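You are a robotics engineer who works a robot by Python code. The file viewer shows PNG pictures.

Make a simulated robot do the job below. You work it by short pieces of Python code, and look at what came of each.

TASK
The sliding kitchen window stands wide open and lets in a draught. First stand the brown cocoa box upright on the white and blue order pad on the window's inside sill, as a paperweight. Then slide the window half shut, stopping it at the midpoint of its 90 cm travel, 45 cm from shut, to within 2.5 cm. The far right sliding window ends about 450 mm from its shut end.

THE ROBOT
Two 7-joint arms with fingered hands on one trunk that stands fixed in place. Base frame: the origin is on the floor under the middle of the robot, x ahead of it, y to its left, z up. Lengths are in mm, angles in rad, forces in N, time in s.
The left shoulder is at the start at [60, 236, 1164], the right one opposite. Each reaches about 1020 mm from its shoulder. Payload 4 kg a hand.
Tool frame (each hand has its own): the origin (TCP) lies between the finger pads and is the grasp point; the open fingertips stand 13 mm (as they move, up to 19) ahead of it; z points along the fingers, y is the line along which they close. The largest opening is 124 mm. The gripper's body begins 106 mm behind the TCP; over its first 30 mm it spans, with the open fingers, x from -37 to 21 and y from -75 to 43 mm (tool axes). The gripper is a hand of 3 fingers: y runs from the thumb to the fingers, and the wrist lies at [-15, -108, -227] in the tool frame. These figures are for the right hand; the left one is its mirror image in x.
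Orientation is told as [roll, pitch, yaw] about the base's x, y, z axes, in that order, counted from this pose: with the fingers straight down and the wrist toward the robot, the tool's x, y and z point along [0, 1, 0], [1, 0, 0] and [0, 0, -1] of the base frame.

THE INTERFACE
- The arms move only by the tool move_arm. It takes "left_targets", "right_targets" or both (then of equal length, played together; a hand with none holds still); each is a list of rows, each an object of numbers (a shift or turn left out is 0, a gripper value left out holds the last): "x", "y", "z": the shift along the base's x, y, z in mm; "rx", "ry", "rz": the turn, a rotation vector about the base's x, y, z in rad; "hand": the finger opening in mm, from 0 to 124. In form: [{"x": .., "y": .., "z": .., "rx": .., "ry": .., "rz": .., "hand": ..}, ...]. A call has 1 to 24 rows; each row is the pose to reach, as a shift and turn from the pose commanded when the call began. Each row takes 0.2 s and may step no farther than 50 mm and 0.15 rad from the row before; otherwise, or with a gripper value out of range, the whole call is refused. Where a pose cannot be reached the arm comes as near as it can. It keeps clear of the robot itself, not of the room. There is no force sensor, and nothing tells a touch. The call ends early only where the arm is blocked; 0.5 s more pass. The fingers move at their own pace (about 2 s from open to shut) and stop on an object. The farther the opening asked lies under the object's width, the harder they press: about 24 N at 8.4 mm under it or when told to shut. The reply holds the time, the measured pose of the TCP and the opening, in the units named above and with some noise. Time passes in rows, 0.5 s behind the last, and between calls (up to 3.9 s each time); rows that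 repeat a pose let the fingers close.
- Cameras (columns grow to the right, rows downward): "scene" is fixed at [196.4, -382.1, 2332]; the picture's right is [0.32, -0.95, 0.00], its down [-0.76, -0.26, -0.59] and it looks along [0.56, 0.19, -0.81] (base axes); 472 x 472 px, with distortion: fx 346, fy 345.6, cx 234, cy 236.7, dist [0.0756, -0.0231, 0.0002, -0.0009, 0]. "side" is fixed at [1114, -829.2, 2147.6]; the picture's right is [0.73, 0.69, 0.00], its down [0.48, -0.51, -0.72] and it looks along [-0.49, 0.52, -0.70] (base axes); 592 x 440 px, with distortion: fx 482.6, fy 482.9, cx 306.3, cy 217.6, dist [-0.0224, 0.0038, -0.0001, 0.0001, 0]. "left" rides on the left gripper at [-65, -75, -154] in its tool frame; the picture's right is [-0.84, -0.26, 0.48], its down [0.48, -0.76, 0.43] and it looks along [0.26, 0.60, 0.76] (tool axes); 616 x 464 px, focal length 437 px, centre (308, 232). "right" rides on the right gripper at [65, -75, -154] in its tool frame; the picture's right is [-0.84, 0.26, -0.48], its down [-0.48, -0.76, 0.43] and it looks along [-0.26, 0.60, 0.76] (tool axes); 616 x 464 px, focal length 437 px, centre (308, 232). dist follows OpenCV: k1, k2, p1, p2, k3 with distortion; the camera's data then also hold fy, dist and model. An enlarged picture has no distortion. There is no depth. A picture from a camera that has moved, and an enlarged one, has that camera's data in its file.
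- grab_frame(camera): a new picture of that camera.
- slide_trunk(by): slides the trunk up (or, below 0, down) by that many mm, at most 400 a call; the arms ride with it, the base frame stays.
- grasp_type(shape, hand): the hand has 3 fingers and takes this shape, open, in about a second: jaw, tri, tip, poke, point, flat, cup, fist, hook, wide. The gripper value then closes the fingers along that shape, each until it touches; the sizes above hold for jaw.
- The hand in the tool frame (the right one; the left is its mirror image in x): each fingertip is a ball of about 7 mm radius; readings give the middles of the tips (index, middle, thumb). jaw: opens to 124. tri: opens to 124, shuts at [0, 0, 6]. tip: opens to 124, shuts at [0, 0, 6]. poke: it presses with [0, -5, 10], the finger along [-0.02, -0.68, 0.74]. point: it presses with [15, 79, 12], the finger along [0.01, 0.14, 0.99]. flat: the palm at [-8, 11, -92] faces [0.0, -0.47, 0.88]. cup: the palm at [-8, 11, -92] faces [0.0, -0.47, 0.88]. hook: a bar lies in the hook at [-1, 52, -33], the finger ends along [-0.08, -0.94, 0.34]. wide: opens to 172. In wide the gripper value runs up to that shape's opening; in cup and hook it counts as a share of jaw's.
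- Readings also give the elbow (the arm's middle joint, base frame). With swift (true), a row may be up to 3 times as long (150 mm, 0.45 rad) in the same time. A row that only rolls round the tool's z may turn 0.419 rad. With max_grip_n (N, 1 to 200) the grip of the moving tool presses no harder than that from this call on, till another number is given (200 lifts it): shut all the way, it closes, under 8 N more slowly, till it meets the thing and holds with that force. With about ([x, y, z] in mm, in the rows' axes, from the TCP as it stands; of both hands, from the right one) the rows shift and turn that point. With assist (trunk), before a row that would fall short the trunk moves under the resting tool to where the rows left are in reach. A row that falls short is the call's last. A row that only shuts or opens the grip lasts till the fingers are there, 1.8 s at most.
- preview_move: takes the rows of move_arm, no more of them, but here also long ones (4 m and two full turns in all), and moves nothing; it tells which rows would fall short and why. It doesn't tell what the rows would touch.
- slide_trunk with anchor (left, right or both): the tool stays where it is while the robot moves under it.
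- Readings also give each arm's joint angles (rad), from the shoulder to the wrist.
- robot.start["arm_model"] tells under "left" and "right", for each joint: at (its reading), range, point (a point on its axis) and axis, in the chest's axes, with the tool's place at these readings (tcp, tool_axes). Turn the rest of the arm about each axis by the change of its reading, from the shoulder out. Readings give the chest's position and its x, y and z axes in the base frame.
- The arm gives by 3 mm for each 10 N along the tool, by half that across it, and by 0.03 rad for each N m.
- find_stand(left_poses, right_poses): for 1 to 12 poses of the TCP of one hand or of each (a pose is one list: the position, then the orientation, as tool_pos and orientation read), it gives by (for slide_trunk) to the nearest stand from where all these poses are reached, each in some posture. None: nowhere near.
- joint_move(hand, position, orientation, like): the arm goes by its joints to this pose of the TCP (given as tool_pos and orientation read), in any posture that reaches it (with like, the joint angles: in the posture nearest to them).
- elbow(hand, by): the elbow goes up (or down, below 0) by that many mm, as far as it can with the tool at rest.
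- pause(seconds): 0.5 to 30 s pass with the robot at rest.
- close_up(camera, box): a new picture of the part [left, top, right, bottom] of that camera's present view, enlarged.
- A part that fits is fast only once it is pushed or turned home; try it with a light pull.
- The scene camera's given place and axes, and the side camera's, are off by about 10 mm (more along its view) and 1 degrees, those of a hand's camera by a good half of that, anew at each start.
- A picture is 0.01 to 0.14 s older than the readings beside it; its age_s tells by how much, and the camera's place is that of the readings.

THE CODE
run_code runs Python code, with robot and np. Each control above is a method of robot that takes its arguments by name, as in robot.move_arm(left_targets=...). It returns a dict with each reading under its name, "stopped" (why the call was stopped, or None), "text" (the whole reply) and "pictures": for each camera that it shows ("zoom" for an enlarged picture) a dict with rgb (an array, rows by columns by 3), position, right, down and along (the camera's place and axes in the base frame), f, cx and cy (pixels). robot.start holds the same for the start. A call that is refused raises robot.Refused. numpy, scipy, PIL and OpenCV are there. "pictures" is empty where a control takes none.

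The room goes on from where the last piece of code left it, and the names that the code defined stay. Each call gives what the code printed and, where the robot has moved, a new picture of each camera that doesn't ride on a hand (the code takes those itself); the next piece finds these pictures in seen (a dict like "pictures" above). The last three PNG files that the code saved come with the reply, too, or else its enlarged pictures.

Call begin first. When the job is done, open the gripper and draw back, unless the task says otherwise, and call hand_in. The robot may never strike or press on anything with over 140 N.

Request:
begin()

```text
The code runs in /workdir/runs/start0.
time: 0.0
left_tool_pos: [353.7, -67.4, 1627.8]
left_orientation: [0.0, 0.0, 0.0]
left_gripper_width: 123.4
left_shape: jaw
left_fingertips: [[-7.4, 68.9, 5.5], [9.2, 68.8, 5.3], [-0.3, -69.3, 1.9]]
left_joint angles: [-1.405, 0.648, -0.838, 0.363, -0.213, 1.995, 0.518]
left_elbow: [133.7, 101.2, 1529.4]
right_tool_pos: [251.6, -363.1, 1594.7]
right_orientation: [0.001, -0.002, 0.0]
right_gripper_width: 123.7
right_shape: jaw
right_fingertips: [[7.7, 68.8, 5.1], [-9.6, 69.5, 5.0], [-0.9, -68.8, 1.2]]
right_joint angles: [0.353, -0.49, 0.316, 1.208, -0.12, 1.728, -0.197]
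right_elbow: [-78.7, -302.6, 1529.8]
trunk travel left (down, up): [-527.0, 63.0]
chest position: [1.0, -2.4, 1162.9]
chest axes: [[1.0, 0.0, -0.0003], [0.0, 1.0, 0.001], [0.0003, -0.001, 1.0]]
at 0 s; pictures: scene, side
```

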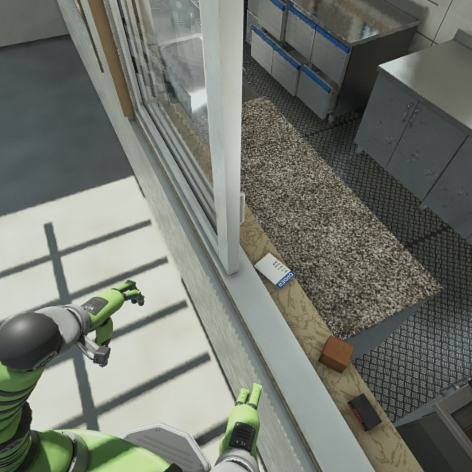

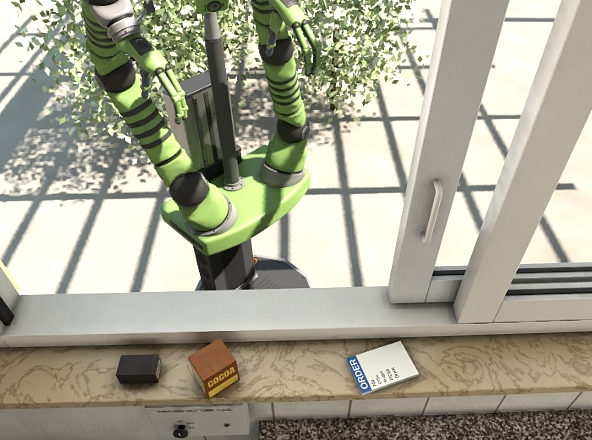

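```python
import numpy as np, cv2
from PIL import Image
print(robot.start.keys())
for k,v in robot.start['pictures'].items():
    print(k,{a:b for a,b in v.items() if a!='rgb'})
print(robot.start['arm_model'])
def save(p,name,scale=1):
    im=Image.fromarray(np.asarray(p['rgb']).astype(np.uint8))
    if scale!=1: im=im.resize((int(im.width*scale),int(im.height*scale)),Image.LANCZOS)
    im.save(name)
L=robot.grab_frame(camera='left'); R=robot.grab_frame(camera='right')
print(L['text'])
save(L['pictures']['left'],'l.png',1.5); save(R['pictures']['right'],'r.png',1.5)
save(robot.start['pictures']['scene'],'s.png',2.5)
```

```text
dict_keys(['stopped', 'text', 'time', 'left_tool_pos', 'left_orientation', 'left_gripper_width', 'left_shape', 'left_fingertips', 'left_joint angles', 'left_elbow', 'right_tool_pos', 'right_orientation', 'right_gripper_width', 'right_shape', 'right_fingertips', 'right_joint angles', 'right_elbow', 'trunk travel left (down, up)', 'chest position', 'chest axes', 'pictures', 'arm_model'])
scene {'position': array([ 196.4, -382.1, 2332. ]), 'right': array([ 0.3212, -0.947 ,  0.    ]), 'down': array([-0.7632, -0.2588, -0.5921]), 'along': array([ 0.5607,  0.1902, -0.8059]), 'f': 346.0, 'cx': 234.0, 'cy': 236.7, 'fy': 345.6, 'dist': array([ 0.0756, -0.0231,  0.0002, -0.0009,  0.    ]), 'model': 'radial', 'age_s': 0.066}
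right {'position': array([ 176. , -298.1, 1747.6]), 'right': array([ 0.2557, -0.8382,  0.4818]), 'down': array([-0.7598, -0.4823, -0.436 ]), 'along': array([ 0.5978, -0.2546, -0.7601]), 'f': 436.9, 'cx': 308.0, 'cy': 232.0, 'age_s': 0.027}
left {'position': array([ 278.5, -134.1, 1782.5]), 'right': array([-0.2564, -0.8374, -0.4827]), 'down': array([-0.7604,  0.4831, -0.4342]), 'along': array([ 0.5968,  0.2557, -0.7606]), 'f': 436.9, 'cx': 308.0, 'cy': 232.0, 'age_s': 0.049}
side {'position': array([1114. , -829.2, 2147.6]), 'right': array([0.7257, 0.688 , 0.    ]), 'down': array([ 0.4788, -0.5051, -0.718 ]), 'along': array([-0.494 ,  0.5211, -0.696 ]), 'f': 482.6, 'cx': 306.3, 'cy': 217.6, 'fy': 482.9, 'dist': array([-0.0224,  0.0038, -0.0001,  0.0001,  0.    ]), 'model': 'radial', 'age_s': 0.076}
{'left': {'at': [-1.40464, 0.64787, -0.83723, 0.36355, -0.21223, 1.99439, 0.51784], 'range': [[-2.25147, 2.25147], [-1.46608, 2.05949], [-2.56563, 2.56563], [0.03491, 2.56563], [-2.86234, 2.86234], [-2.00713, 2.00713], [-3.00197, 3.00197]], 'point': [[59.7, 177.5, -161.5], [59.7, 236.7, 0.1], [71.6, 202.7, 113.8], [131.5, 103.1, 369.7], [148.6, 64.6, 487.6], [245.8, -49.1, 691.0], [287.9, -49.2, 635.1]], 'axis': [[-0.0002, 0.3438, 0.9391], [0.9863, 0.1553, -0.0566], [-0.0996, 0.2848, -0.9534], [0.5623, 0.8066, 0.1823], [-0.3851, 0.4504, -0.8055], [0.3955, 0.8691, 0.2969], [-0.6019, 0.001, 0.7986]], 'slides': [False, False, False, False, False, False, False], 'tcp': [353.4, -64.5, 464.3], 'tool_axes': [[0.0002, 1.0, -0.0011], [1.0, -0.0002, 0.0001], [0.0001, -0.0011, -1.0]]}, 'right': {'at': [0.35256, -0.48974, 0.31678, 1.2069, -0.11956, 1.72753, -0.19792], 'range': [[-2.25147, 2.25147], [-1.46608, 2.05949], [-2.56563, 2.56563], [0.03491, 2.56563], [-2.86234, 2.86234], [-2.00713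, 2.00713], [-3.00197, 3.00197]], 'point': [[59.7, -175.6, -161.2], [59.7, -234.5, 0.5], [7.0, -252.3, 106.1], [-80.8, -299.7, 368.8], [-28.8, -326.0, 479.6], [142.6, -374.9, 658.5], [184.8, -375.0, 602.7]], 'axis': [[0.0002, 0.342, -0.9397], [0.3453, 0.8819, 0.321], [-0.4417, -0.1491, 0.8847], [0.0702, 0.9773, 0.1998], [0.6787, -0.1935, 0.7085], [0.1569, 0.9806, 0.1176], [0.6027, -0.0008, -0.798]], 'slides': [False, False, False, False, False, False, False], 'tcp': [250.5, -360.0, 431.9], 'tool_axes': [[0.0, 1.0, -0.001], [1.0, 0.0, 0.0011], [0.0011, -0.001, -1.0]]}}
taken
at 0 s; pictures: l.png, r.png, s.png
```

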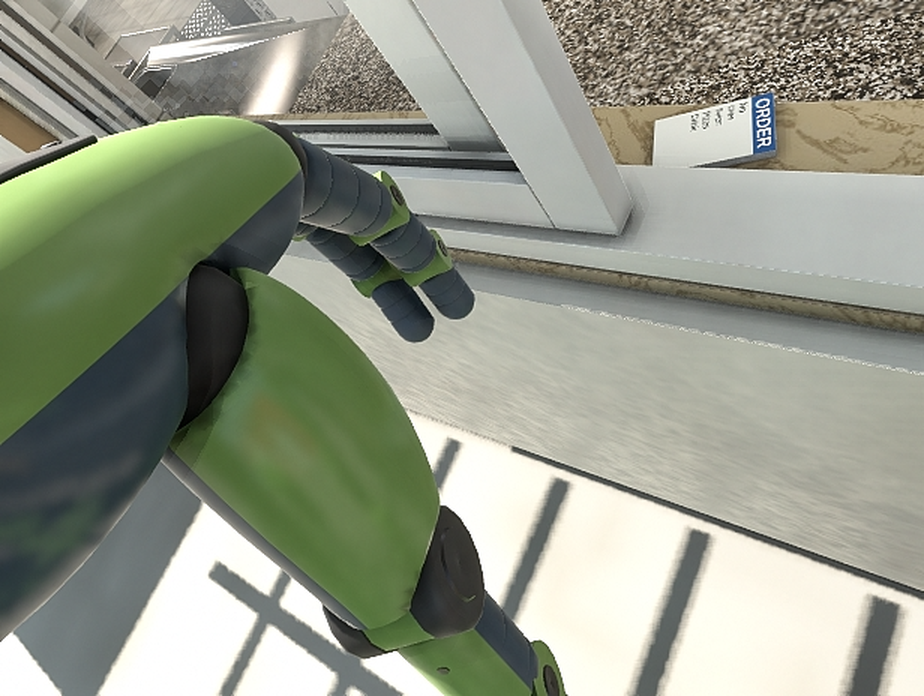

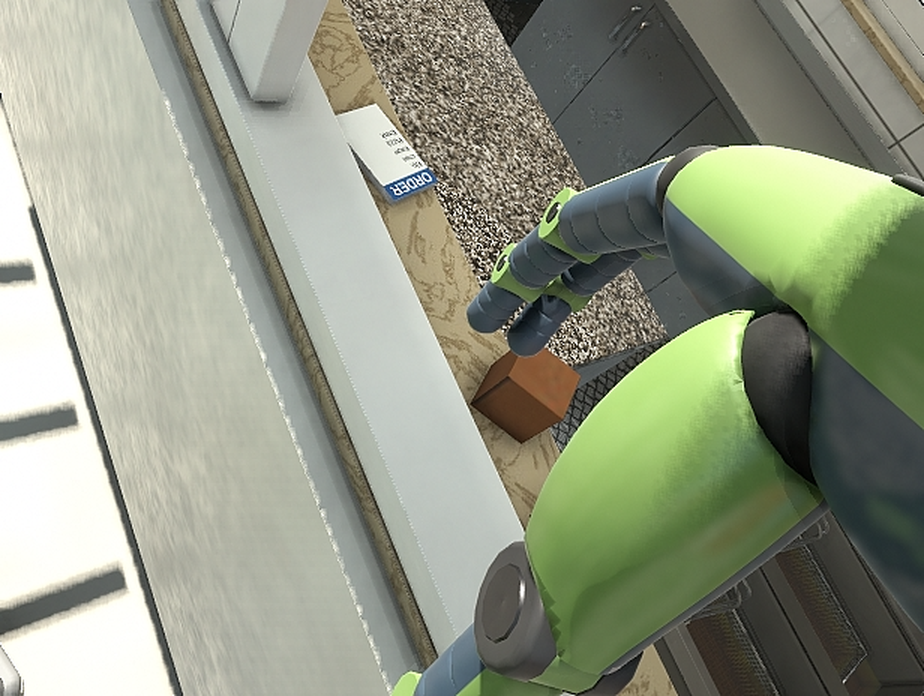

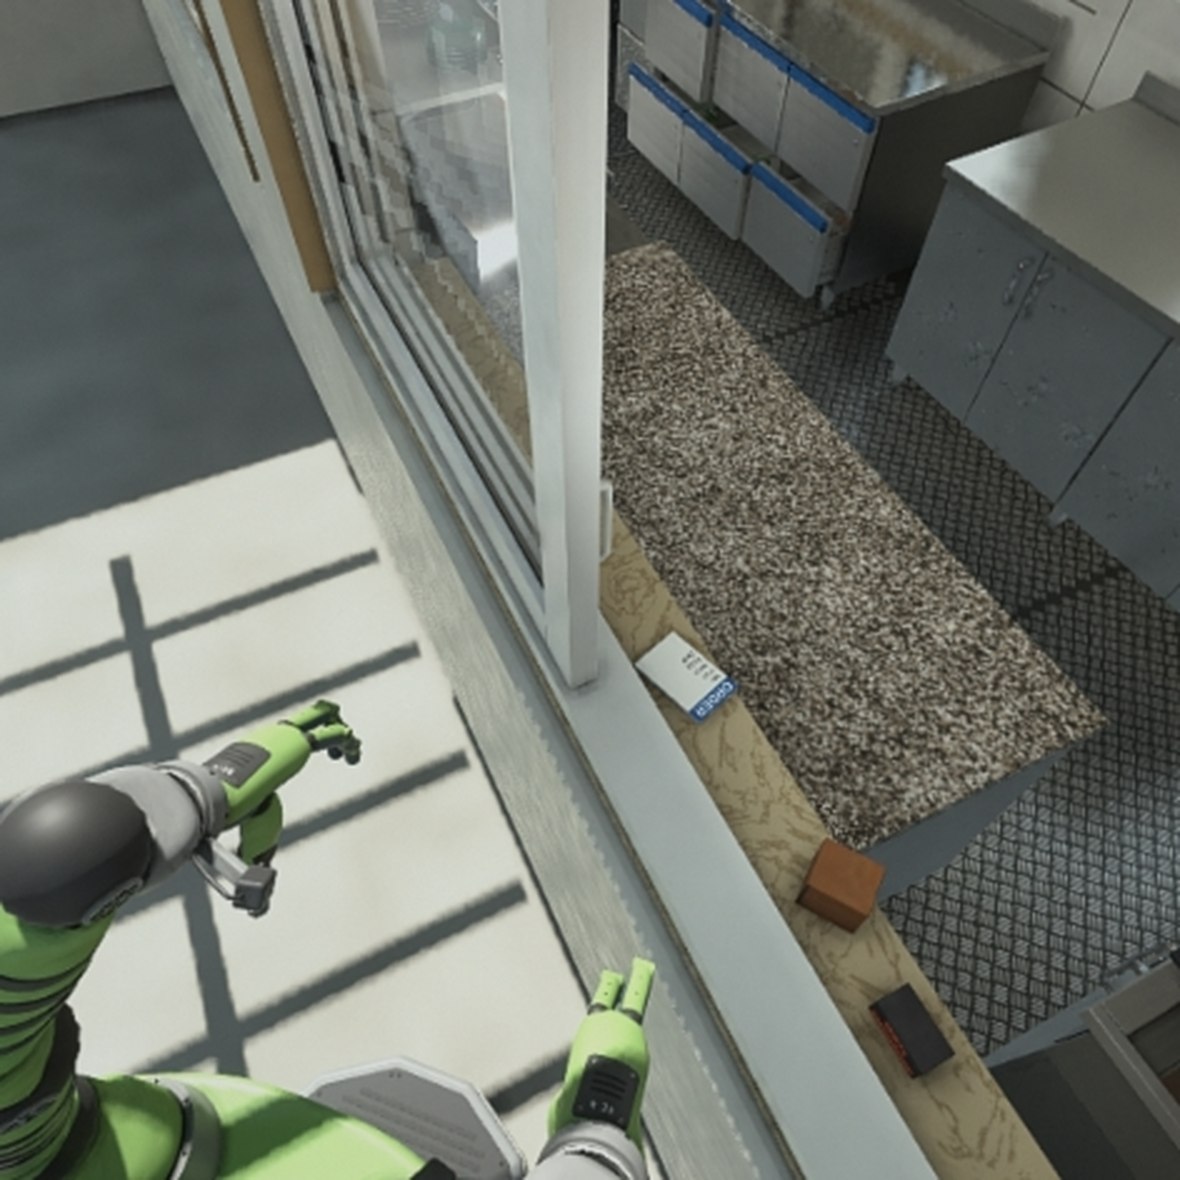

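```python
Z={}
def zoom(cam,box,name):
    r=robot.close_up(camera=cam,box=box); p=r['pictures']['zoom']; Z[name]=p; save(p,name+'.png')
    print(name,p['rgb'].shape,{a:b for a,b in p.items() if a!='rgb'}); return p
zoom('side',[100,280,280,440],'z1');zoom('side',[330,150,550,410],'z2');zoom('scene',[200,170,400,450],'z3')
```

```text
z1 (444, 592, 3) {'position': array([1114. , -829.2, 2147.6]), 'right': array([0.7257, 0.688 , 0.    ]), 'down': array([ 0.4788, -0.5051, -0.718 ]), 'along': array([-0.494 ,  0.5211, -0.696 ]), 'f': 1324.2, 'cx': 617.6, 'cy': -171.3, 'age_s': 0.076}
z2 (444, 592, 3) {'position': array([1114. , -829.2, 2147.6]), 'right': array([0.7257, 0.688 , 0.    ]), 'down': array([ 0.4788, -0.5051, -0.718 ]), 'along': array([-0.494 ,  0.5211, -0.696 ]), 'f': 818.2, 'cx': 67.5, 'cy': 115.0, 'age_s': 0.076}
z3 (472, 472, 3) {'position': array([ 196.4, -382.1, 2332. ]), 'right': array([ 0.3212, -0.947 ,  0.    ]), 'down': array([-0.7632, -0.2588, -0.5921]), 'along': array([ 0.5607,  0.1902, -0.8059]), 'f': 594.2, 'cx': 124.8, 'cy': 114.2, 'age_s': 0.066}
at 0 s; pictures: z1.png, z2.png, z3.png
```

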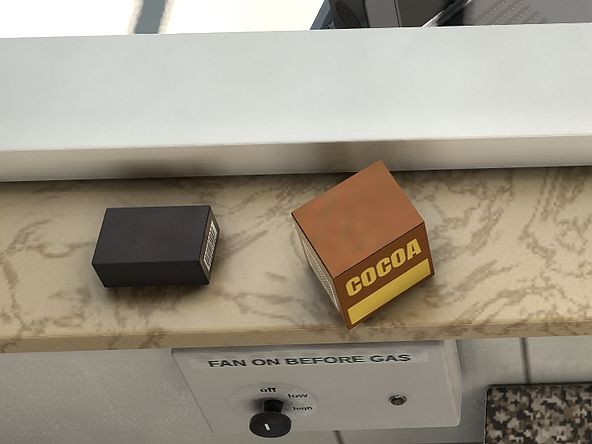

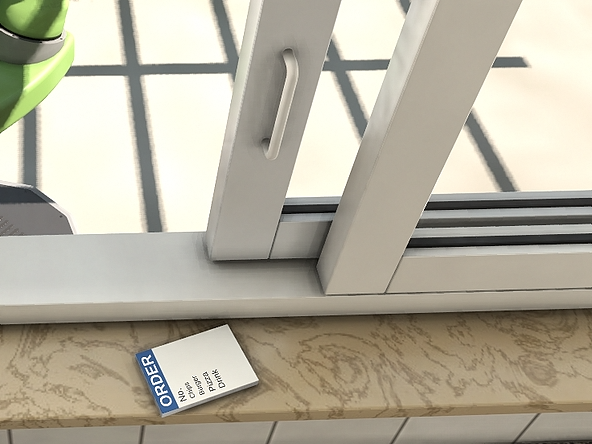

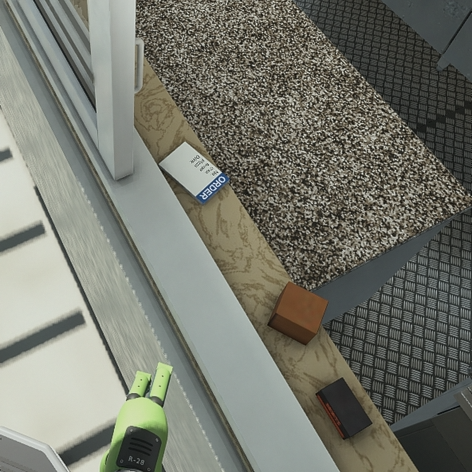

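```python
def ray(p,uv):
    u,v=uv
    if 'dist' in p and p.get('dist') is not None:
        K=np.array([[p['f'],0,p['cx']],[0,p.get('fy',p['f']),p['cy']],[0,0,1.]])
        x,y=cv2.undistortPoints(np.array([[[u,v]]],float),K,np.array(p['dist'],float))[0,0]
    else:
        x=(u-p['cx'])/p['f']; y=(v-p['cy'])/p['f']
    d=np.array(p['along'])+x*np.array(p['right'])+y*np.array(p['down'])
    return np.array(p['position'],float), d/np.linalg.norm(d)
def tri(obs):
    A=np.zeros((3,3));b=np.zeros(3);rs=[ray(p,uv) for p,uv in obs]
    for o,d in rs:
        M=np.eye(3)-np.outer(d,d);A+=M;b+=M@o
    X=np.linalg.solve(A,b)
    return X.round(1),[round(float(np.linalg.norm(np.cross(X-o,d))),1) for o,d in rs]
def onz(p,uv,z):
    o,d=ray(p,uv); return (o+d*(z-o[2])/d[2]).round(1)
def proj(p,X):
    q=np.array(X,float)-p['position']; x=q@p['right']/(q@p['along']); y=q@p['down']/(q@p['along'])
    if p.get('dist') is not None:
        k=p['dist'];r2=x*x+y*y;s=1+k[0]*r2+k[1]*r2*r2;x*=s;y*=s
    return np.array([p['cx']+p['f']*x,p['cy']+p.get('fy',p['f'])*y])
zoom('scene',[305,320,385,400],'z4');zoom('scene',[215,225,305,315],'z5');zoom('side',[335,280,465,410],'z6')
```

```text
z4 (472, 472, 3) {'position': array([ 196.4, -382.1, 2332. ]), 'right': array([ 0.3212, -0.947 ,  0.    ]), 'down': array([-0.7632, -0.2588, -0.5921]), 'along': array([ 0.5607,  0.1902, -0.8059]), 'f': 2071.9, 'cx': -418.1, 'cy': -490.8, 'age_s': 0.066}
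z5 (472, 472, 3) {'position': array([ 196.4, -382.1, 2332. ]), 'right': array([ 0.3212, -0.947 ,  0.    ]), 'down': array([-0.7632, -0.2588, -0.5921]), 'along': array([ 0.5607,  0.1902, -0.8059]), 'f': 1818.3, 'cx': 99.6, 'cy': 61.6, 'age_s': 0.066}
z6 (444, 592, 3) {'position': array([1114. , -829.2, 2147.6]), 'right': array([0.7257, 0.688 , 0.    ]), 'down': array([ 0.4788, -0.5051, -0.718 ]), 'along': array([-0.494 ,  0.5211, -0.696 ]), 'f': 1635.8, 'cx': -23.3, 'cy': -211.6, 'age_s': 0.076}
at 0 s; pictures: z4.png, z5.png, z6.png
```

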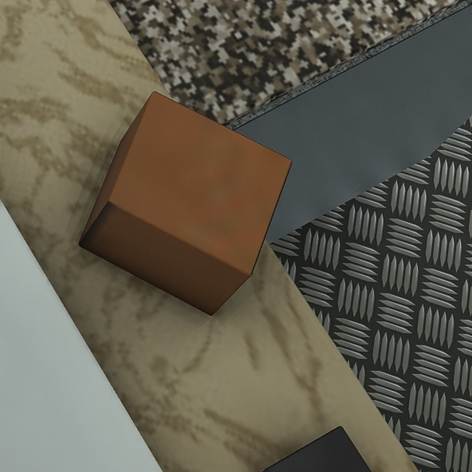

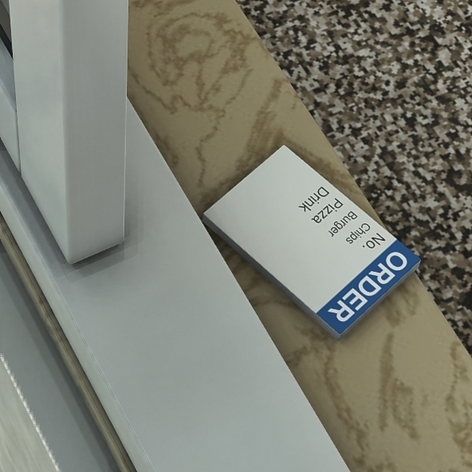

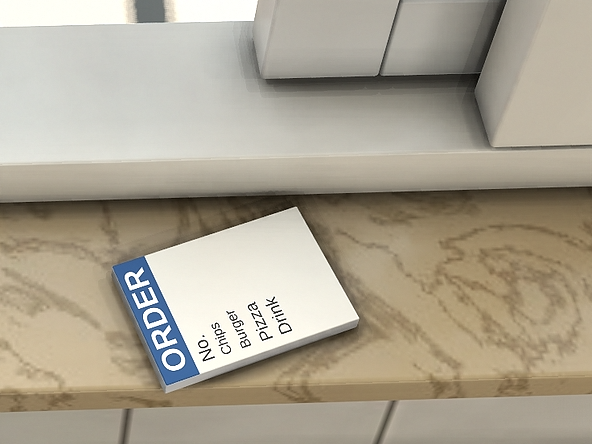

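```python
Rp=R['pictures']['right'];Lp=L['pictures']['left']
B=[]
for a,b,c in [((381,159),(108,201),(509,376)),((425,222),(154,91),None),((333,278),(292,160),(580,375)),((292,213),(251,275),(563,420))]:
    X=tri([(Z['z1'],a),(Z['z4'],b)]);B.append(X[0]);print('box',X)
    if c: print('   r',tri([(Z['z1'],a),(Rp,np.array(c)/1.5)]),tri([(Z['z4'],b),(Rp,np.array(c)/1.5)]))
B=np.array(B);print(B.mean(0),[np.linalg.norm(B[i]-B[(i+1)%4]) for i in range(4)])
P=[]
for a,b in [((297,207),(202,214)),((359,318),(284,145)),((164,386),(420,261)),((112,265),(339,334))]:
    X=tri([(Z['z6'],a),(Z['z5'],b)]);P.append(X[0]);print('pad',X)
P=np.array(P);print(P.mean(0),[np.linalg.norm(P[i]-P[(i+1)%4]) for i in range(4)])
print('sash inner bottom corner',tri([(Z['z6'],(262,78)),(Z['z5'],(124,243))]))
print('handle top',tri([(Z['z2'],(291,60)),(Z['z3'],(141,42))]))
print('handle bot',tri([(Z['z2'],(272,155)),(Z['z3'],(139,91))]))
```

```text
box (array([ 605.8, -540.2, 1256.7]), [13.0, 13.0])
   r (array([ 584.2, -538. , 1224.3]), [4.6, 4.6]) (array([ 636.6, -549.2, 1171.3]), [11.9, 11.9])
box (array([ 671.5, -552.4, 1257.9]), [12.6, 12.6])
box (array([ 657.9, -626.9, 1258.4]), [12.4, 12.4])
   r (array([ 637.8, -625.8, 1223.6]), [5.8, 5.8]) (array([ 690.1, -641.4, 1177.3]), [11.5, 11.5])
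box (array([ 593.1, -615.4, 1255.5]), [12.4, 12.4])
   r (array([ 570.7, -615.2, 1222. ]), [4.6, 4.6]) (array([ 617.1, -629.2, 1177.4]), [13.4, 13.4])
[ 632.075 -583.725 1257.125] [np.float64(66.83389858447586), np.float64(75.7328198339399), np.float64(65.87639941587575), np.float64(76.27430760092149)]
pad (array([ 870.7, -242.4, 1194.2]), [15.5, 15.5])
pad (array([ 946.3, -283. , 1197.3]), [15.2, 15.2])
pad (array([ 884.7, -401.4, 1194.1]), [14.9, 14.9])
pad (array([ 809.1, -360.9, 1194.4]), [14.8, 14.8])
[ 877.7   -321.925 1195.   ] [np.float64(85.86809652018604), np.float64(133.50415723864177), np.float64(85.7653776299038), np.float64(133.55467045371344)]
sash inner bottom corner (array([ 805.7, -203. , 1236.7]), [14.7, 14.7])
handle top (array([ 841.6, -196.5, 1607. ]), [9.3, 9.3])
handle bot (array([ 847.8, -195.2, 1468.1]), [10.7, 10.7])
at 0 s; pictures: none, as the robot has not moved
```

```python
from scipy.spatial.transform import Rotation as Rot
R0=np.array([[0,1,0],[1,0,0],[0,0,-1.]]).T
def o2R(o): return Rot.from_euler('xyz',o).as_matrix()@R0
def R2o(Rm): return Rot.from_matrix(Rm@R0.T).as_euler('xyz')
state={'last':robot.start}
cmd={h:(np.array(robot.start[h+'_tool_pos'],float),o2R(robot.start[h+'_orientation'])) for h in('left','right')}
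def mkrows(h,way,step=40,astep=0.12,hand=None):
    p0,Rc=cmd[h];rows=[];pp,Rp_=p0,Rc
    for p,Rm in way:
        p=np.array(p,float)
        rv=Rot.from_matrix(Rm@Rp_.T).as_rotvec()
        n=max(1,int(np.ceil(max(np.linalg.norm(p-pp)/step,np.linalg.norm(rv)/astep))))
        for i in range(1,n+1):
            q=pp+(p-pp)*i/n;Rq=Rot.from_rotvec(rv*i/n).as_matrix()@Rp_
            rows.append((q,Rq))
        pp,Rp_=p,Rm
    return rows
def torow(h,q,Rq,hand=None):
    p0,Rc=cmd[h];d=q-p0;r=Rot.from_matrix(Rq@Rc.T).as_rotvec()
    row=dict(x=float(d[0]),y=float(d[1]),z=float(d[2]),rx=float(r[0]),ry=float(r[1]),rz=float(r[2]))
    if hand is not None: row['hand']=float(hand)
    return row
def show(r,h='right'):
    print('t',r['time'],'stopped',r['stopped'],'pos',r[h+'_tool_pos'],'ori',r[h+'_orientation'],'w',r[h+'_gripper_width'],'q',r[h+'_joint angles'],'elbow',r[h+'_elbow'],'chest',r['chest position'])
def go(h,way,step=40,astep=0.12,hand=None,quiet=False,**kw):
    rows=mkrows(h,way,step,astep)
    for i in range(0,len(rows),24):
        ch=rows[i:i+24]
        r=robot.move_arm(**{h+'_targets':[torow(h,q,Rq,hand) for q,Rq in ch]},**kw)
        state['last']=r
        cmd[h]=ch[-1]
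        err=np.linalg.norm(np.array(r[h+'_tool_pos'])-ch[-1][0])
        if r['stopped'] or err>8:
            print('!!',err,r['text'])
            if r['stopped']:
                cmd[h]=(np.array(r[h+'_tool_pos'],float),o2R(r[h+'_orientation']))
            break
    if not quiet: show(r,h)
    return r
def prev(h,way):
    r=robot.preview_move(**{h+'_targets':[torow(h,np.array(q,float),Rq) for q,Rq in way]});print(r['text']);return r
views=[]
def snap(h='right',name=None,scale=1.5):
    r=robot.grab_frame(camera=h);p=r['pictures'][h];p['cam']=h;views.append(p)
    if name: save(p,name,scale)
    return p
Rp['cam']='right';views.append(Rp)
prev('right',[([450,-400,1520],o2R([0,0,0])),([520,-480,1480],o2R([0,0,-0.5])),([520,-560,1450],o2R([0,0,-1.0]))])
r=go('right',[([450,-430,1520],o2R([0,0,0]))]);snap(name='a.png')
```

```text
every row is in reach
right fingertips at the last pose, as now bent (base frame): [[563.0, -612.0, 1445.0], [549.0, -621.0, 1445.0], [482.0, -500.0, 1448.0]]
t 2.6 stopped None pos [449.7, -429.9, 1520.7] ori [0.001, -0.002, 0.0] w 123.8 q [0.367, -0.161, 0.29, 1.199, -0.192, 1.414, -0.22] elbow [39.2, -354.4, 1543.3] chest [1.6, -0.4, 1163.8]
at 3 s; pictures: scene, side, a.png
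```

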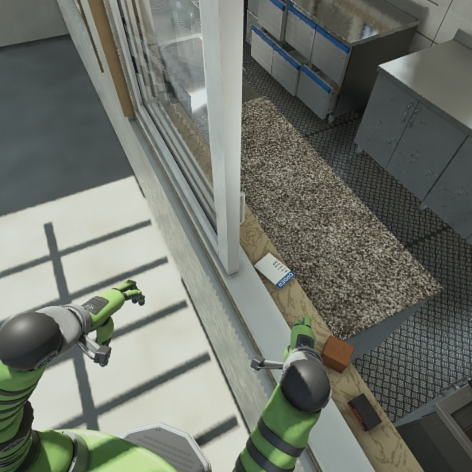

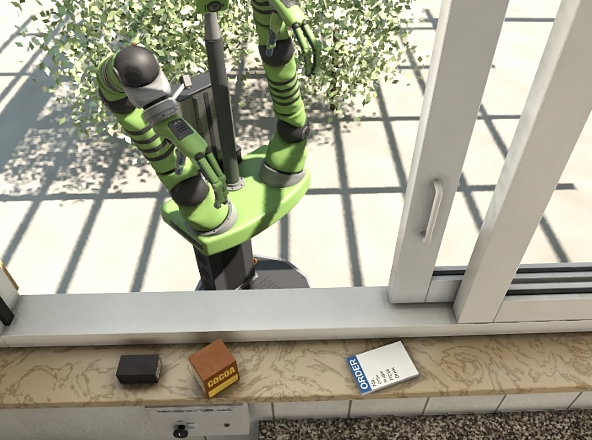

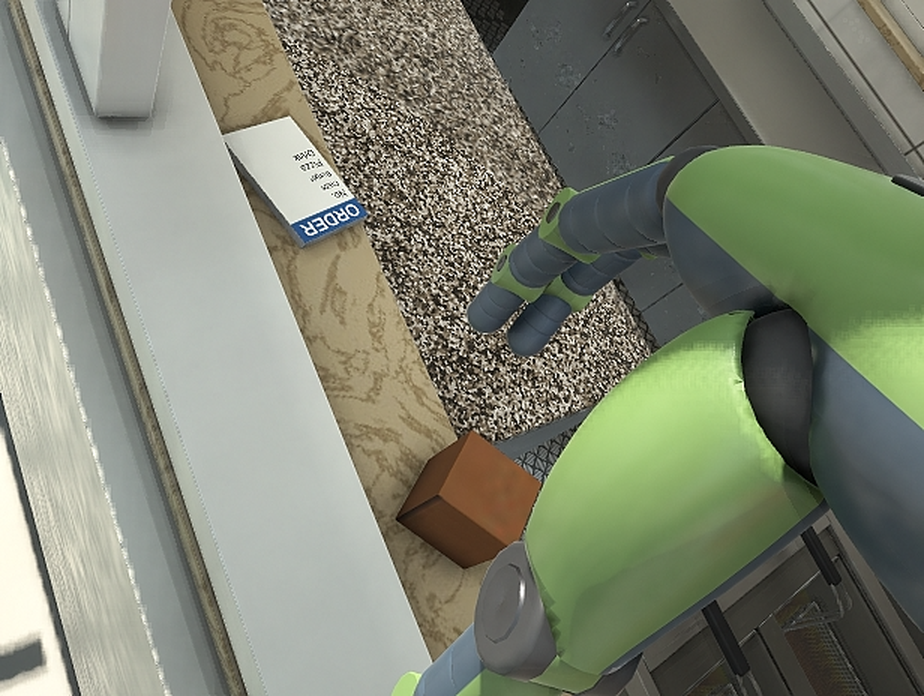

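```python
r=go('right',[([480,-520,1480],o2R([0,0,-0.5]))]);snap(name='a.png')
r=go('right',[([400,-620,1500],o2R([0,0,-1.3]))]);snap(name='b.png')
r=go('right',[([300,-640,1520],o2R([0,0,-2.0]))]);snap(name='c.png')
```

```text
t 4.2 stopped None pos [478.3, -517.6, 1481.5] ori [0.002, 0.001, -0.5] w 123.8 q [0.473, -0.106, 0.29, 1.227, -0.45, 1.295, 0.178] elbow [61.7, -363.2, 1544.0] chest [1.7, -0.5, 1163.8]
t 6.2 stopped None pos [398.2, -616.0, 1499.2] ori [0.001, 0.006, -1.301] w 123.8 q [0.592, -0.086, 0.305, 1.1, -0.808, 1.545, 0.754] elbow [68.6, -363.3, 1545.4] chest [1.7, -0.7, 1163.8]
t 8.0 stopped None pos [299.1, -637.2, 1520.5] ori [0.002, 0.006, -2.001] w 123.8 q [0.661, -0.096, 0.312, 1.03, -1.018, 1.894, 1.194] elbow [64.3, -360.7, 1542.5] chest [1.6, -0.7, 1163.8]
at 8 s; pictures: scene, side, a.png, b.png, c.png
```

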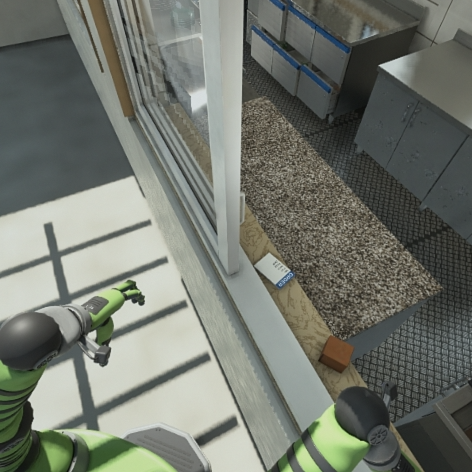

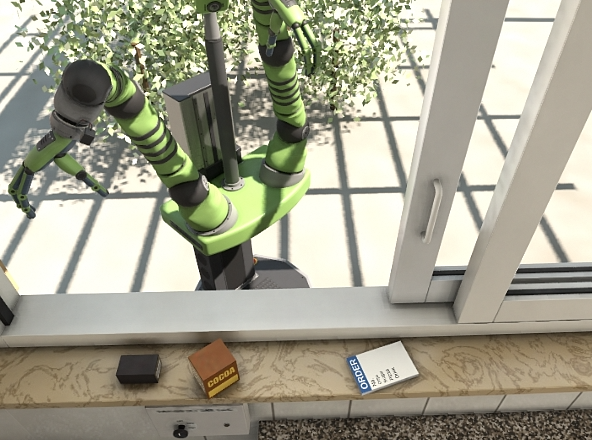

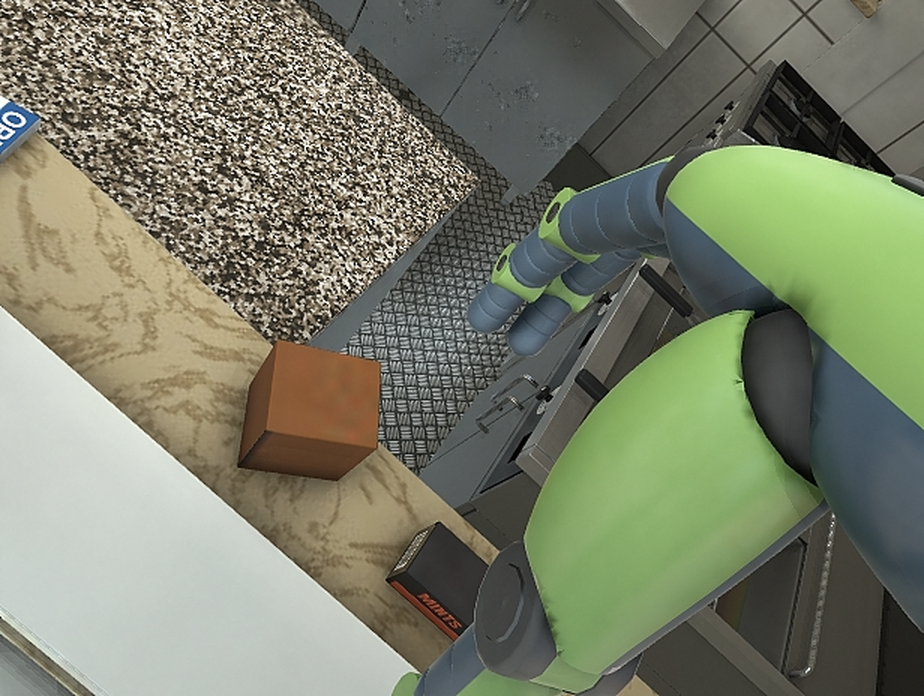

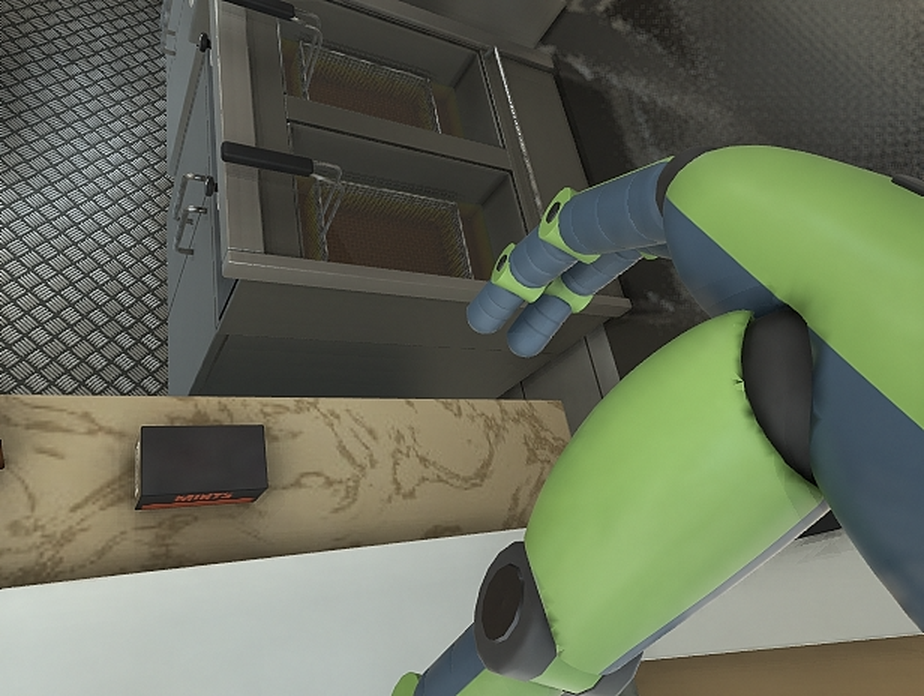

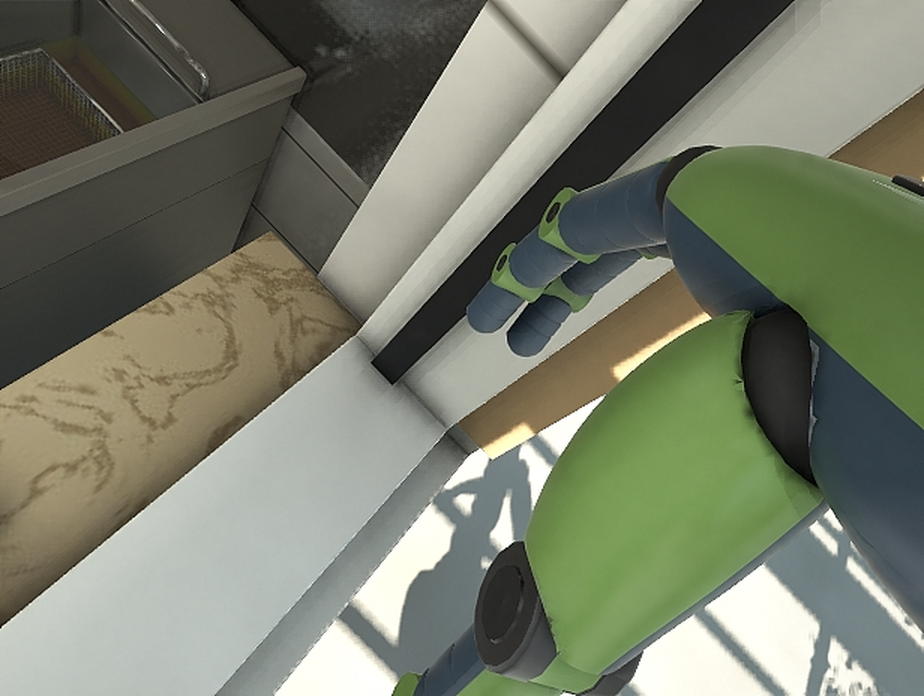

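```python
for p,o in [([350,-640,1500],[0,0,-1.7]),([420,-620,1480],[0,0,-1.0]),([520,-620,1450],[0,0.15,-0.5]),([580,-620,1430],[0,0.2,0.0]),([580,-560,1430],[-0.2,0.1,0.3]),([620,-480,1430],[0,0,0.1]),([520,-450,1480],[0,-0.3,0.0])]:
    r=go('right',[(p,o2R(o))]);robot.pause(seconds=0.5);snap()
ims=[cv2.resize(np.asarray(v['rgb']),(462,348)) for v in views]
while len(ims)%3: ims.append(np.zeros_like(ims[0]))
Image.fromarray(np.vstack([np.hstack(ims[i:i+3]) for i in range(0,len(ims),3)])).save('m.png')
```

```text
t 9.1 stopped None pos [349.2, -637.1, 1500.5] ori [-0.004, -0.001, -1.706] w 123.8 q [0.627, -0.093, 0.298, 1.1, -0.946, 1.71, 1.044] elbow [65.7, -363.5, 1540.6] chest [1.7, -0.7, 1163.8]
t 11.4 stopped None pos [418.7, -617.8, 1479.8] ori [0.002, 0.006, -1.0] w 123.8 q [0.555, -0.108, 0.197, 1.169, -0.627, 1.363, 0.478] elbow [61.1, -362.6, 1539.6] chest [1.6, -0.7, 1163.8]
t 13.5 stopped None pos [519.2, -618.8, 1450.9] ori [-0.002, 0.15, -0.501] w 123.8 q [0.511, 0.248, 0.215, 0.721, -0.421, 1.531, -0.028] elbow [182.7, -420.4, 1497.3] chest [1.9, -0.8, 1163.8]
!! 25.38306522073322 time: 15.4
left_tool_pos: [355.1, -68.0, 1627.7]
left_orientation: [0.002, 0.002, 0.0]
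left_gripper_width: 123.4
left_shape: jaw
left_fingertips: [[-7.4, 68.9, 5.5], [9.2, 68.8, 5.3], [-0.3, -69.3, 1.9]]
left_joint angles: [-1.403, 0.648, -0.838, 0.36, -0.213, 1.998, 0.517]
left_elbow: [131.5, 103.3, 1532.8]
right_tool_pos: [556.2, -616.5, 1438.1]
right_orientation: [-0.003, 0.184, -0.187]
right_gripper_width: 123.8
right_shape: jaw
right_fingertips: [[7.7, 68.8, 5.1], [-9.6, 69.5, 5.0], [-0.9, -68.8, 1.2]]
right_joint angles: [0.449, 0.543, 0.284, 0.218, -0.428, 1.787, -0.368]
right_elbow: [278.6, -431.6, 1431.1]
right hand out of reach, approached as far as the arm can: row 4 (row 4: the arm is stretched; short by 12.0 mm and 0.087 rad)
right joints allow a turn about the tool's z of: [1.222, 0.0]
trunk travel left (down, up): [-527.0, 63.0]
chest position: [2.8, -1.9, 1163.1]
chest axes: [[1.0, 0.0, -0.0014], [0.0, 1.0, 0.0015], [0.0014, -0.0015, 1.0]]
t 15.4 stopped None pos [556.2, -616.5, 1438.1] ori [-0.003, 0.184, -0.187] w 123.8 q [0.449, 0.543, 0.284, 0.218, -0.428, 1.787, -0.368] elbow [278.6, -431.6, 1431.1] chest [2.8, -1.9, 1163.1]
!! 25.85381983382724 time: 17.4
left_tool_pos: [355.3, -67.5, 1627.1]
left_orientation: [0.002, 0.002, 0.0]
left_gripper_width: 123.4
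left_shape: jaw
left_fingertips: [[-7.4, 68.9, 5.5], [9.2, 68.8, 5.3], [-0.3, -69.3, 1.9]]
left_joint angles: [-1.401, 0.648, -0.829, 0.361, -0.218, 1.997, 0.518]
left_elbow: [133.4, 98.2, 1536.3]
right_tool_pos: [555.6, -559.1, 1438.5]
right_orientation: [-0.181, 0.047, 0.123]
right_gripper_width: 123.8
right_shape: jaw
right_fingertips: [[7.7, 68.8, 5.1], [-9.6, 69.5, 5.0], [-0.9, -68.8, 1.2]]
right_joint angles: [0.648, 0.138, 0.457, 1.014, -0.288, 1.292, -0.543]
right_elbow: [141.3, -406.3, 1518.3]
right joints allow a turn about the tool's z of: [2.094, -0.698]
trunk travel left (down, up): [-527.0, 63.0]
chest position: [2.5, -1.8, 1163.3]
chest axes: [[1.0, 0.0, -0.0011], [0.0, 1.0, 0.0014], [0.0011, -0.0014, 1.0]]
t 17.4 stopped None pos [555.6, -559.1, 1438.5] ori [-0.181, 0.047, 0.123] w 123.8 q [0.648, 0.138, 0.457, 1.014, -0.288, 1.292, -0.543] elbow [141.3, -406.3, 1518.3] chest [2.5, -1.8, 1163.3]
!! 24.368011818775877 time: 19.2
left_tool_pos: [355.0, -67.4, 1627.3]
left_orientation: [0.002, 0.002, 0.0]
left_gripper_width: 123.4
left_shape: jaw
left_fingertips: [[-7.4, 68.9, 5.5], [9.2, 68.8, 5.3], [-0.3, -69.3, 1.9]]
left_joint angles: [-1.403, 0.648, -0.829, 0.363, -0.22, 1.997, 0.518]
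left_elbow: [133.4, 98.2, 1536.3]
right_tool_pos: [597.0, -476.4, 1437.2]
right_orientation: [0.033, -0.012, -0.087]
right_gripper_width: 123.8
right_shape: jaw
right_fingertips: [[7.7, 68.8, 5.1], [-9.6, 69.5, 5.0], [-0.9, -68.8, 1.2]]
right_joint angles: [0.525, 0.15, 0.464, 1.075, -0.33, 1.225, -0.117]
right_elbow: [150.0, -400.0, 1520.4]
right joints allow a turn about the tool's z of: [1.745, -1.047]
trunk travel left (down, up): [-527.0, 63.0]
chest position: [2.5, -1.6, 1163.3]
chest axes: [[1.0, -0.0001, -0.0011], [0.0001, 1.0, 0.0013], [0.0011, -0.0013, 1.0]]
t 19.2 stopped None pos [597.0, -476.4, 1437.2] ori [0.033, -0.012, -0.087] w 123.8 q [0.525, 0.15, 0.464, 1.075, -0.33, 1.225, -0.117] elbow [150.0, -400.0, 1520.4] chest [2.5, -1.6, 1163.3]
!! 27.288275870783753 time: 20.9
left_tool_pos: [354.8, -67.5, 1627.0]
left_orientation: [0.002, 0.002, 0.0]
left_gripper_width: 123.4
left_shape: jaw
left_fingertips: [[-7.4, 68.9, 5.5], [9.2, 68.8, 5.3], [-0.3, -69.3, 1.9]]
left_joint angles: [-1.407, 0.646, -0.829, 0.37, -0.22, 1.991, 0.52]
left_elbow: [132.9, 100.8, 1530.9]
right_tool_pos: [494.0, -446.7, 1487.6]
right_orientation: [0.093, -0.309, -0.197]
right_gripper_width: 123.8
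right_shape: jaw
right_fingertips: [[7.7, 68.8, 5.1], [-9.6, 69.5, 5.0], [-0.9, -68.8, 1.2]]
right_joint angles: [0.634, -0.326, 0.328, 1.546, 0.059, 0.867, -0.244]
right_elbow: [-5.0, -306.8, 1551.4]
right joints allow a turn about the tool's z of: [2.269, -1.745]
trunk travel left (down, up): [-527.0, 63.0]
chest position: [0.6, -0.5, 1165.5]
chest axes: [[1.0, 0.0001, -0.0008], [-0.0001, 1.0, 0.0011], [0.0008, -0.0011, 1.0]]
t 20.9 stopped None pos [494.0, -446.7, 1487.6] ori [0.093, -0.309, -0.197] w 123.8 q [0.634, -0.326, 0.328, 1.546, 0.059, 0.867, -0.244] elbow [-5.0, -306.8, 1551.4] chest [0.6, -0.5, 1165.5]
at 21 s; pictures: scene, side, m.png
```

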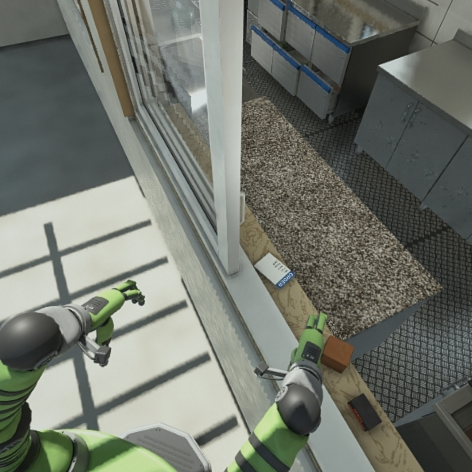

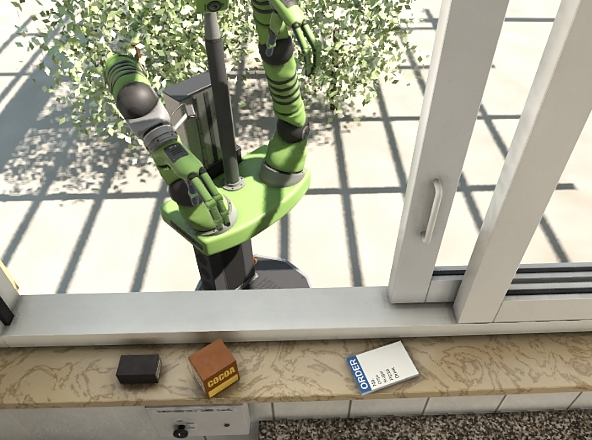

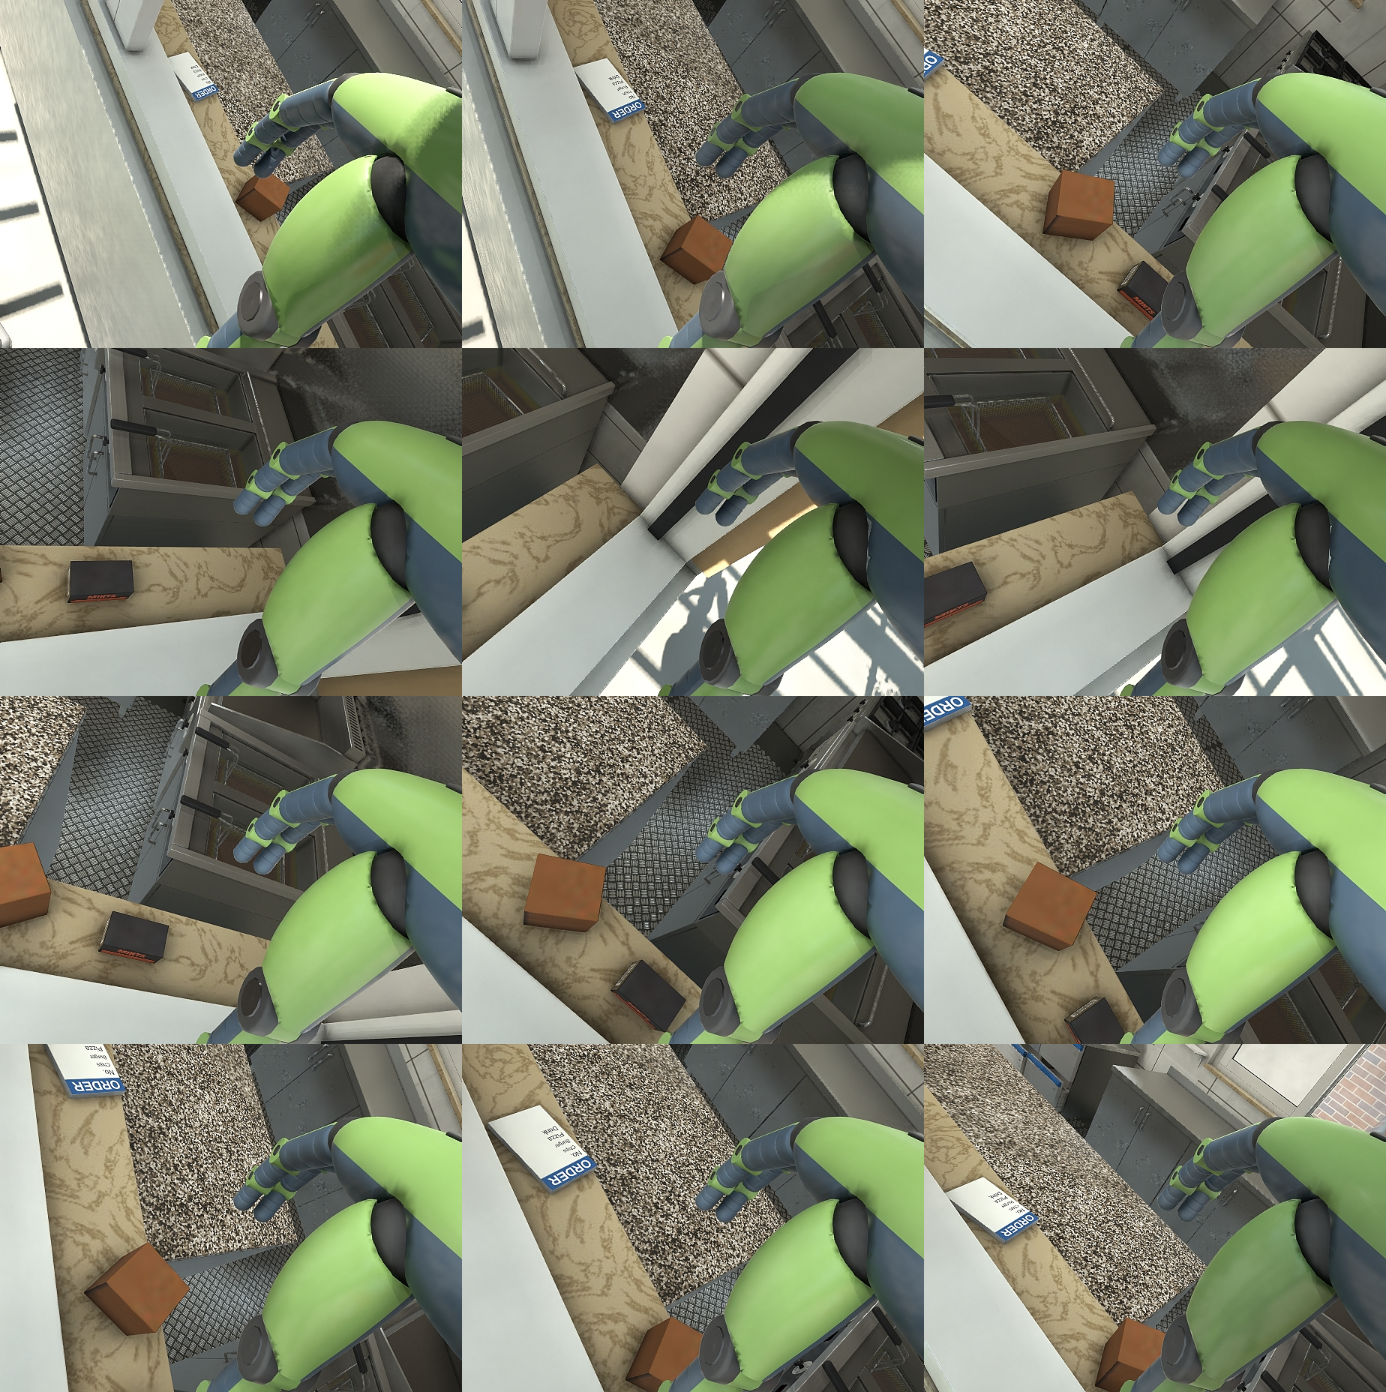

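```python
def sync(h,r=None):
    r=r or robot.pause(seconds=0.5); state['last']=r
    cmd[h]=(np.array(r[h+'_tool_pos'],float),o2R(r[h+'_orientation']))
def go(h,way,step=40,astep=0.12,hand=None,quiet=False,**kw):
    rows=mkrows(h,way,step,astep)
    for i in range(0,len(rows),24):
        ch=rows[i:i+24]
        r=robot.move_arm(**{h+'_targets':[torow(h,q,Rq,hand) for q,Rq in ch]},**kw)
        state['last']=r
        cmd[h]=ch[-1]
        err=np.linalg.norm(np.array(r[h+'_tool_pos'])-ch[-1][0])
        short='out of reach' in r['text'] or 'short' in r['text']
        if r['stopped'] or short:
            print('!!',err,r['text']); sync(h,r); r['fail']=True; break
        if err>8: print('!! error',err,np.array(r[h+'_tool_pos'])-ch[-1][0])
    if not quiet: show(r,h)
    return r
sync('right')
from scipy.optimize import least_squares
# mask of the hand
st=np.array([cv2.cvtColor(np.asarray(v['rgb']),cv2.COLOR_RGB2HSV) for v in views])
mask=np.full((464,616),255,np.uint8)
poly=np.array([(300,200),(340,150),(375,115),(470,88),(616,105),(616,464),(250,464),(305,400),(320,355),(350,310),(420,235),(345,245)])
cv2.fillPoly(mask,[poly],0)
sift=cv2.SIFT_create(nfeatures=6000,contrastThreshold=0.015)
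def feats(p,m=None):
    g=cv2.cvtColor(np.asarray(p['rgb']),cv2.COLOR_RGB2GRAY)
    g=cv2.resize(g,None,fx=2,fy=2,interpolation=cv2.INTER_CUBIC)
    mm=None if m is None else cv2.resize(m,None,fx=2,fy=2,interpolation=cv2.INTER_NEAREST)
    k,d=sift.detectAndCompute(g,mm)
    return (np.array([a.pt for a in k])+0.5)/2-0.5-0.125,d
F=[feats(v,mask) for v in views]
bf=cv2.BFMatcher()
def rays(p,uv):
    uv=np.asarray(uv,float)
    if p.get('dist') is not None:
        K=np.array([[p['f'],0,p['cx']],[0,p.get('fy',p['f']),p['cy']],[0,0,1.]])
        xy=cv2.undistortPoints(uv.reshape(-1,1,2),K,np.array(p['dist'],float))[:,0]
    else: xy=(uv-[p['cx'],p['cy']])/p['f']
    d=np.c_[xy,np.ones(len(xy))];return d/np.linalg.norm(d,axis=1)[:,None]
def camR(p):
    M=np.array([p['right'],p['down'],p['along']]).T
    u,s,vt=np.linalg.svd(M);return u@vt
def epi(o1,d1,o2,d2):
    b=o2-o1;b=b/np.linalg.norm(b)
    n1=np.cross(b,d1);n2=np.cross(b,d2)
    return np.sum(n1*d2,1)/np.sqrt(np.sum(n1**2,1)+np.sum(n2**2,1))
def match(pa,Fa,pb,Fb,tol=0.02,ratio=0.75):
    m=bf.knnMatch(Fa[1],Fb[1],k=2);m=[a for a,b in m if a.distance<ratio*b.distance]
    if len(m)<12: return None
    a=Fa[0][[x.queryIdx for x in m]];b=Fb[0][[x.trainIdx for x in m]]
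    da,db=rays(pa,a),rays(pb,b)
    e=epi(pa['position'],da@camR(pa).T,pb['position'],db@camR(pb).T)
    ok=np.abs(e)<tol
    if ok.sum()<12: return None
    ok&=np.abs(e-np.median(e[ok]))<tol/2
    return da[ok],db[ok]
pairs={}
for i in range(len(views)):
    for j in range(i+1,len(views)):
        m=match(views[i],F[i],views[j],F[j])
        if m is not None: pairs[i,j]=m
print({k:len(v[0]) for k,v in pairs.items()})
```

```text
{(0, 1): 505, (0, 2): 113, (0, 7): 36, (0, 8): 59, (0, 9): 169, (0, 10): 175, (0, 11): 293, (1, 2): 756, (1, 6): 198, (1, 7): 603, (1, 8): 598, (1, 9): 918, (1, 10): 938, (1, 11): 1016, (2, 6): 440, (2, 7): 1771, (2, 8): 1861, (2, 9): 1603, (2, 10): 1307, (2, 11): 1212, (3, 4): 93, (3, 5): 128, (3, 6): 74, (4, 5): 575, (5, 6): 10, (5, 9): 11, (6, 7): 633, (6, 8): 369, (6, 9): 289, (6, 10): 252, (6, 11): 265, (7, 8): 2197, (7, 9): 1358, (7, 10): 1026, (7, 11): 949, (8, 9): 1527, (8, 10): 1254, (8, 11): 967, (9, 10): 1644, (9, 11): 1115, (10, 11): 1055}
at 22 s; pictures: scene, side
```

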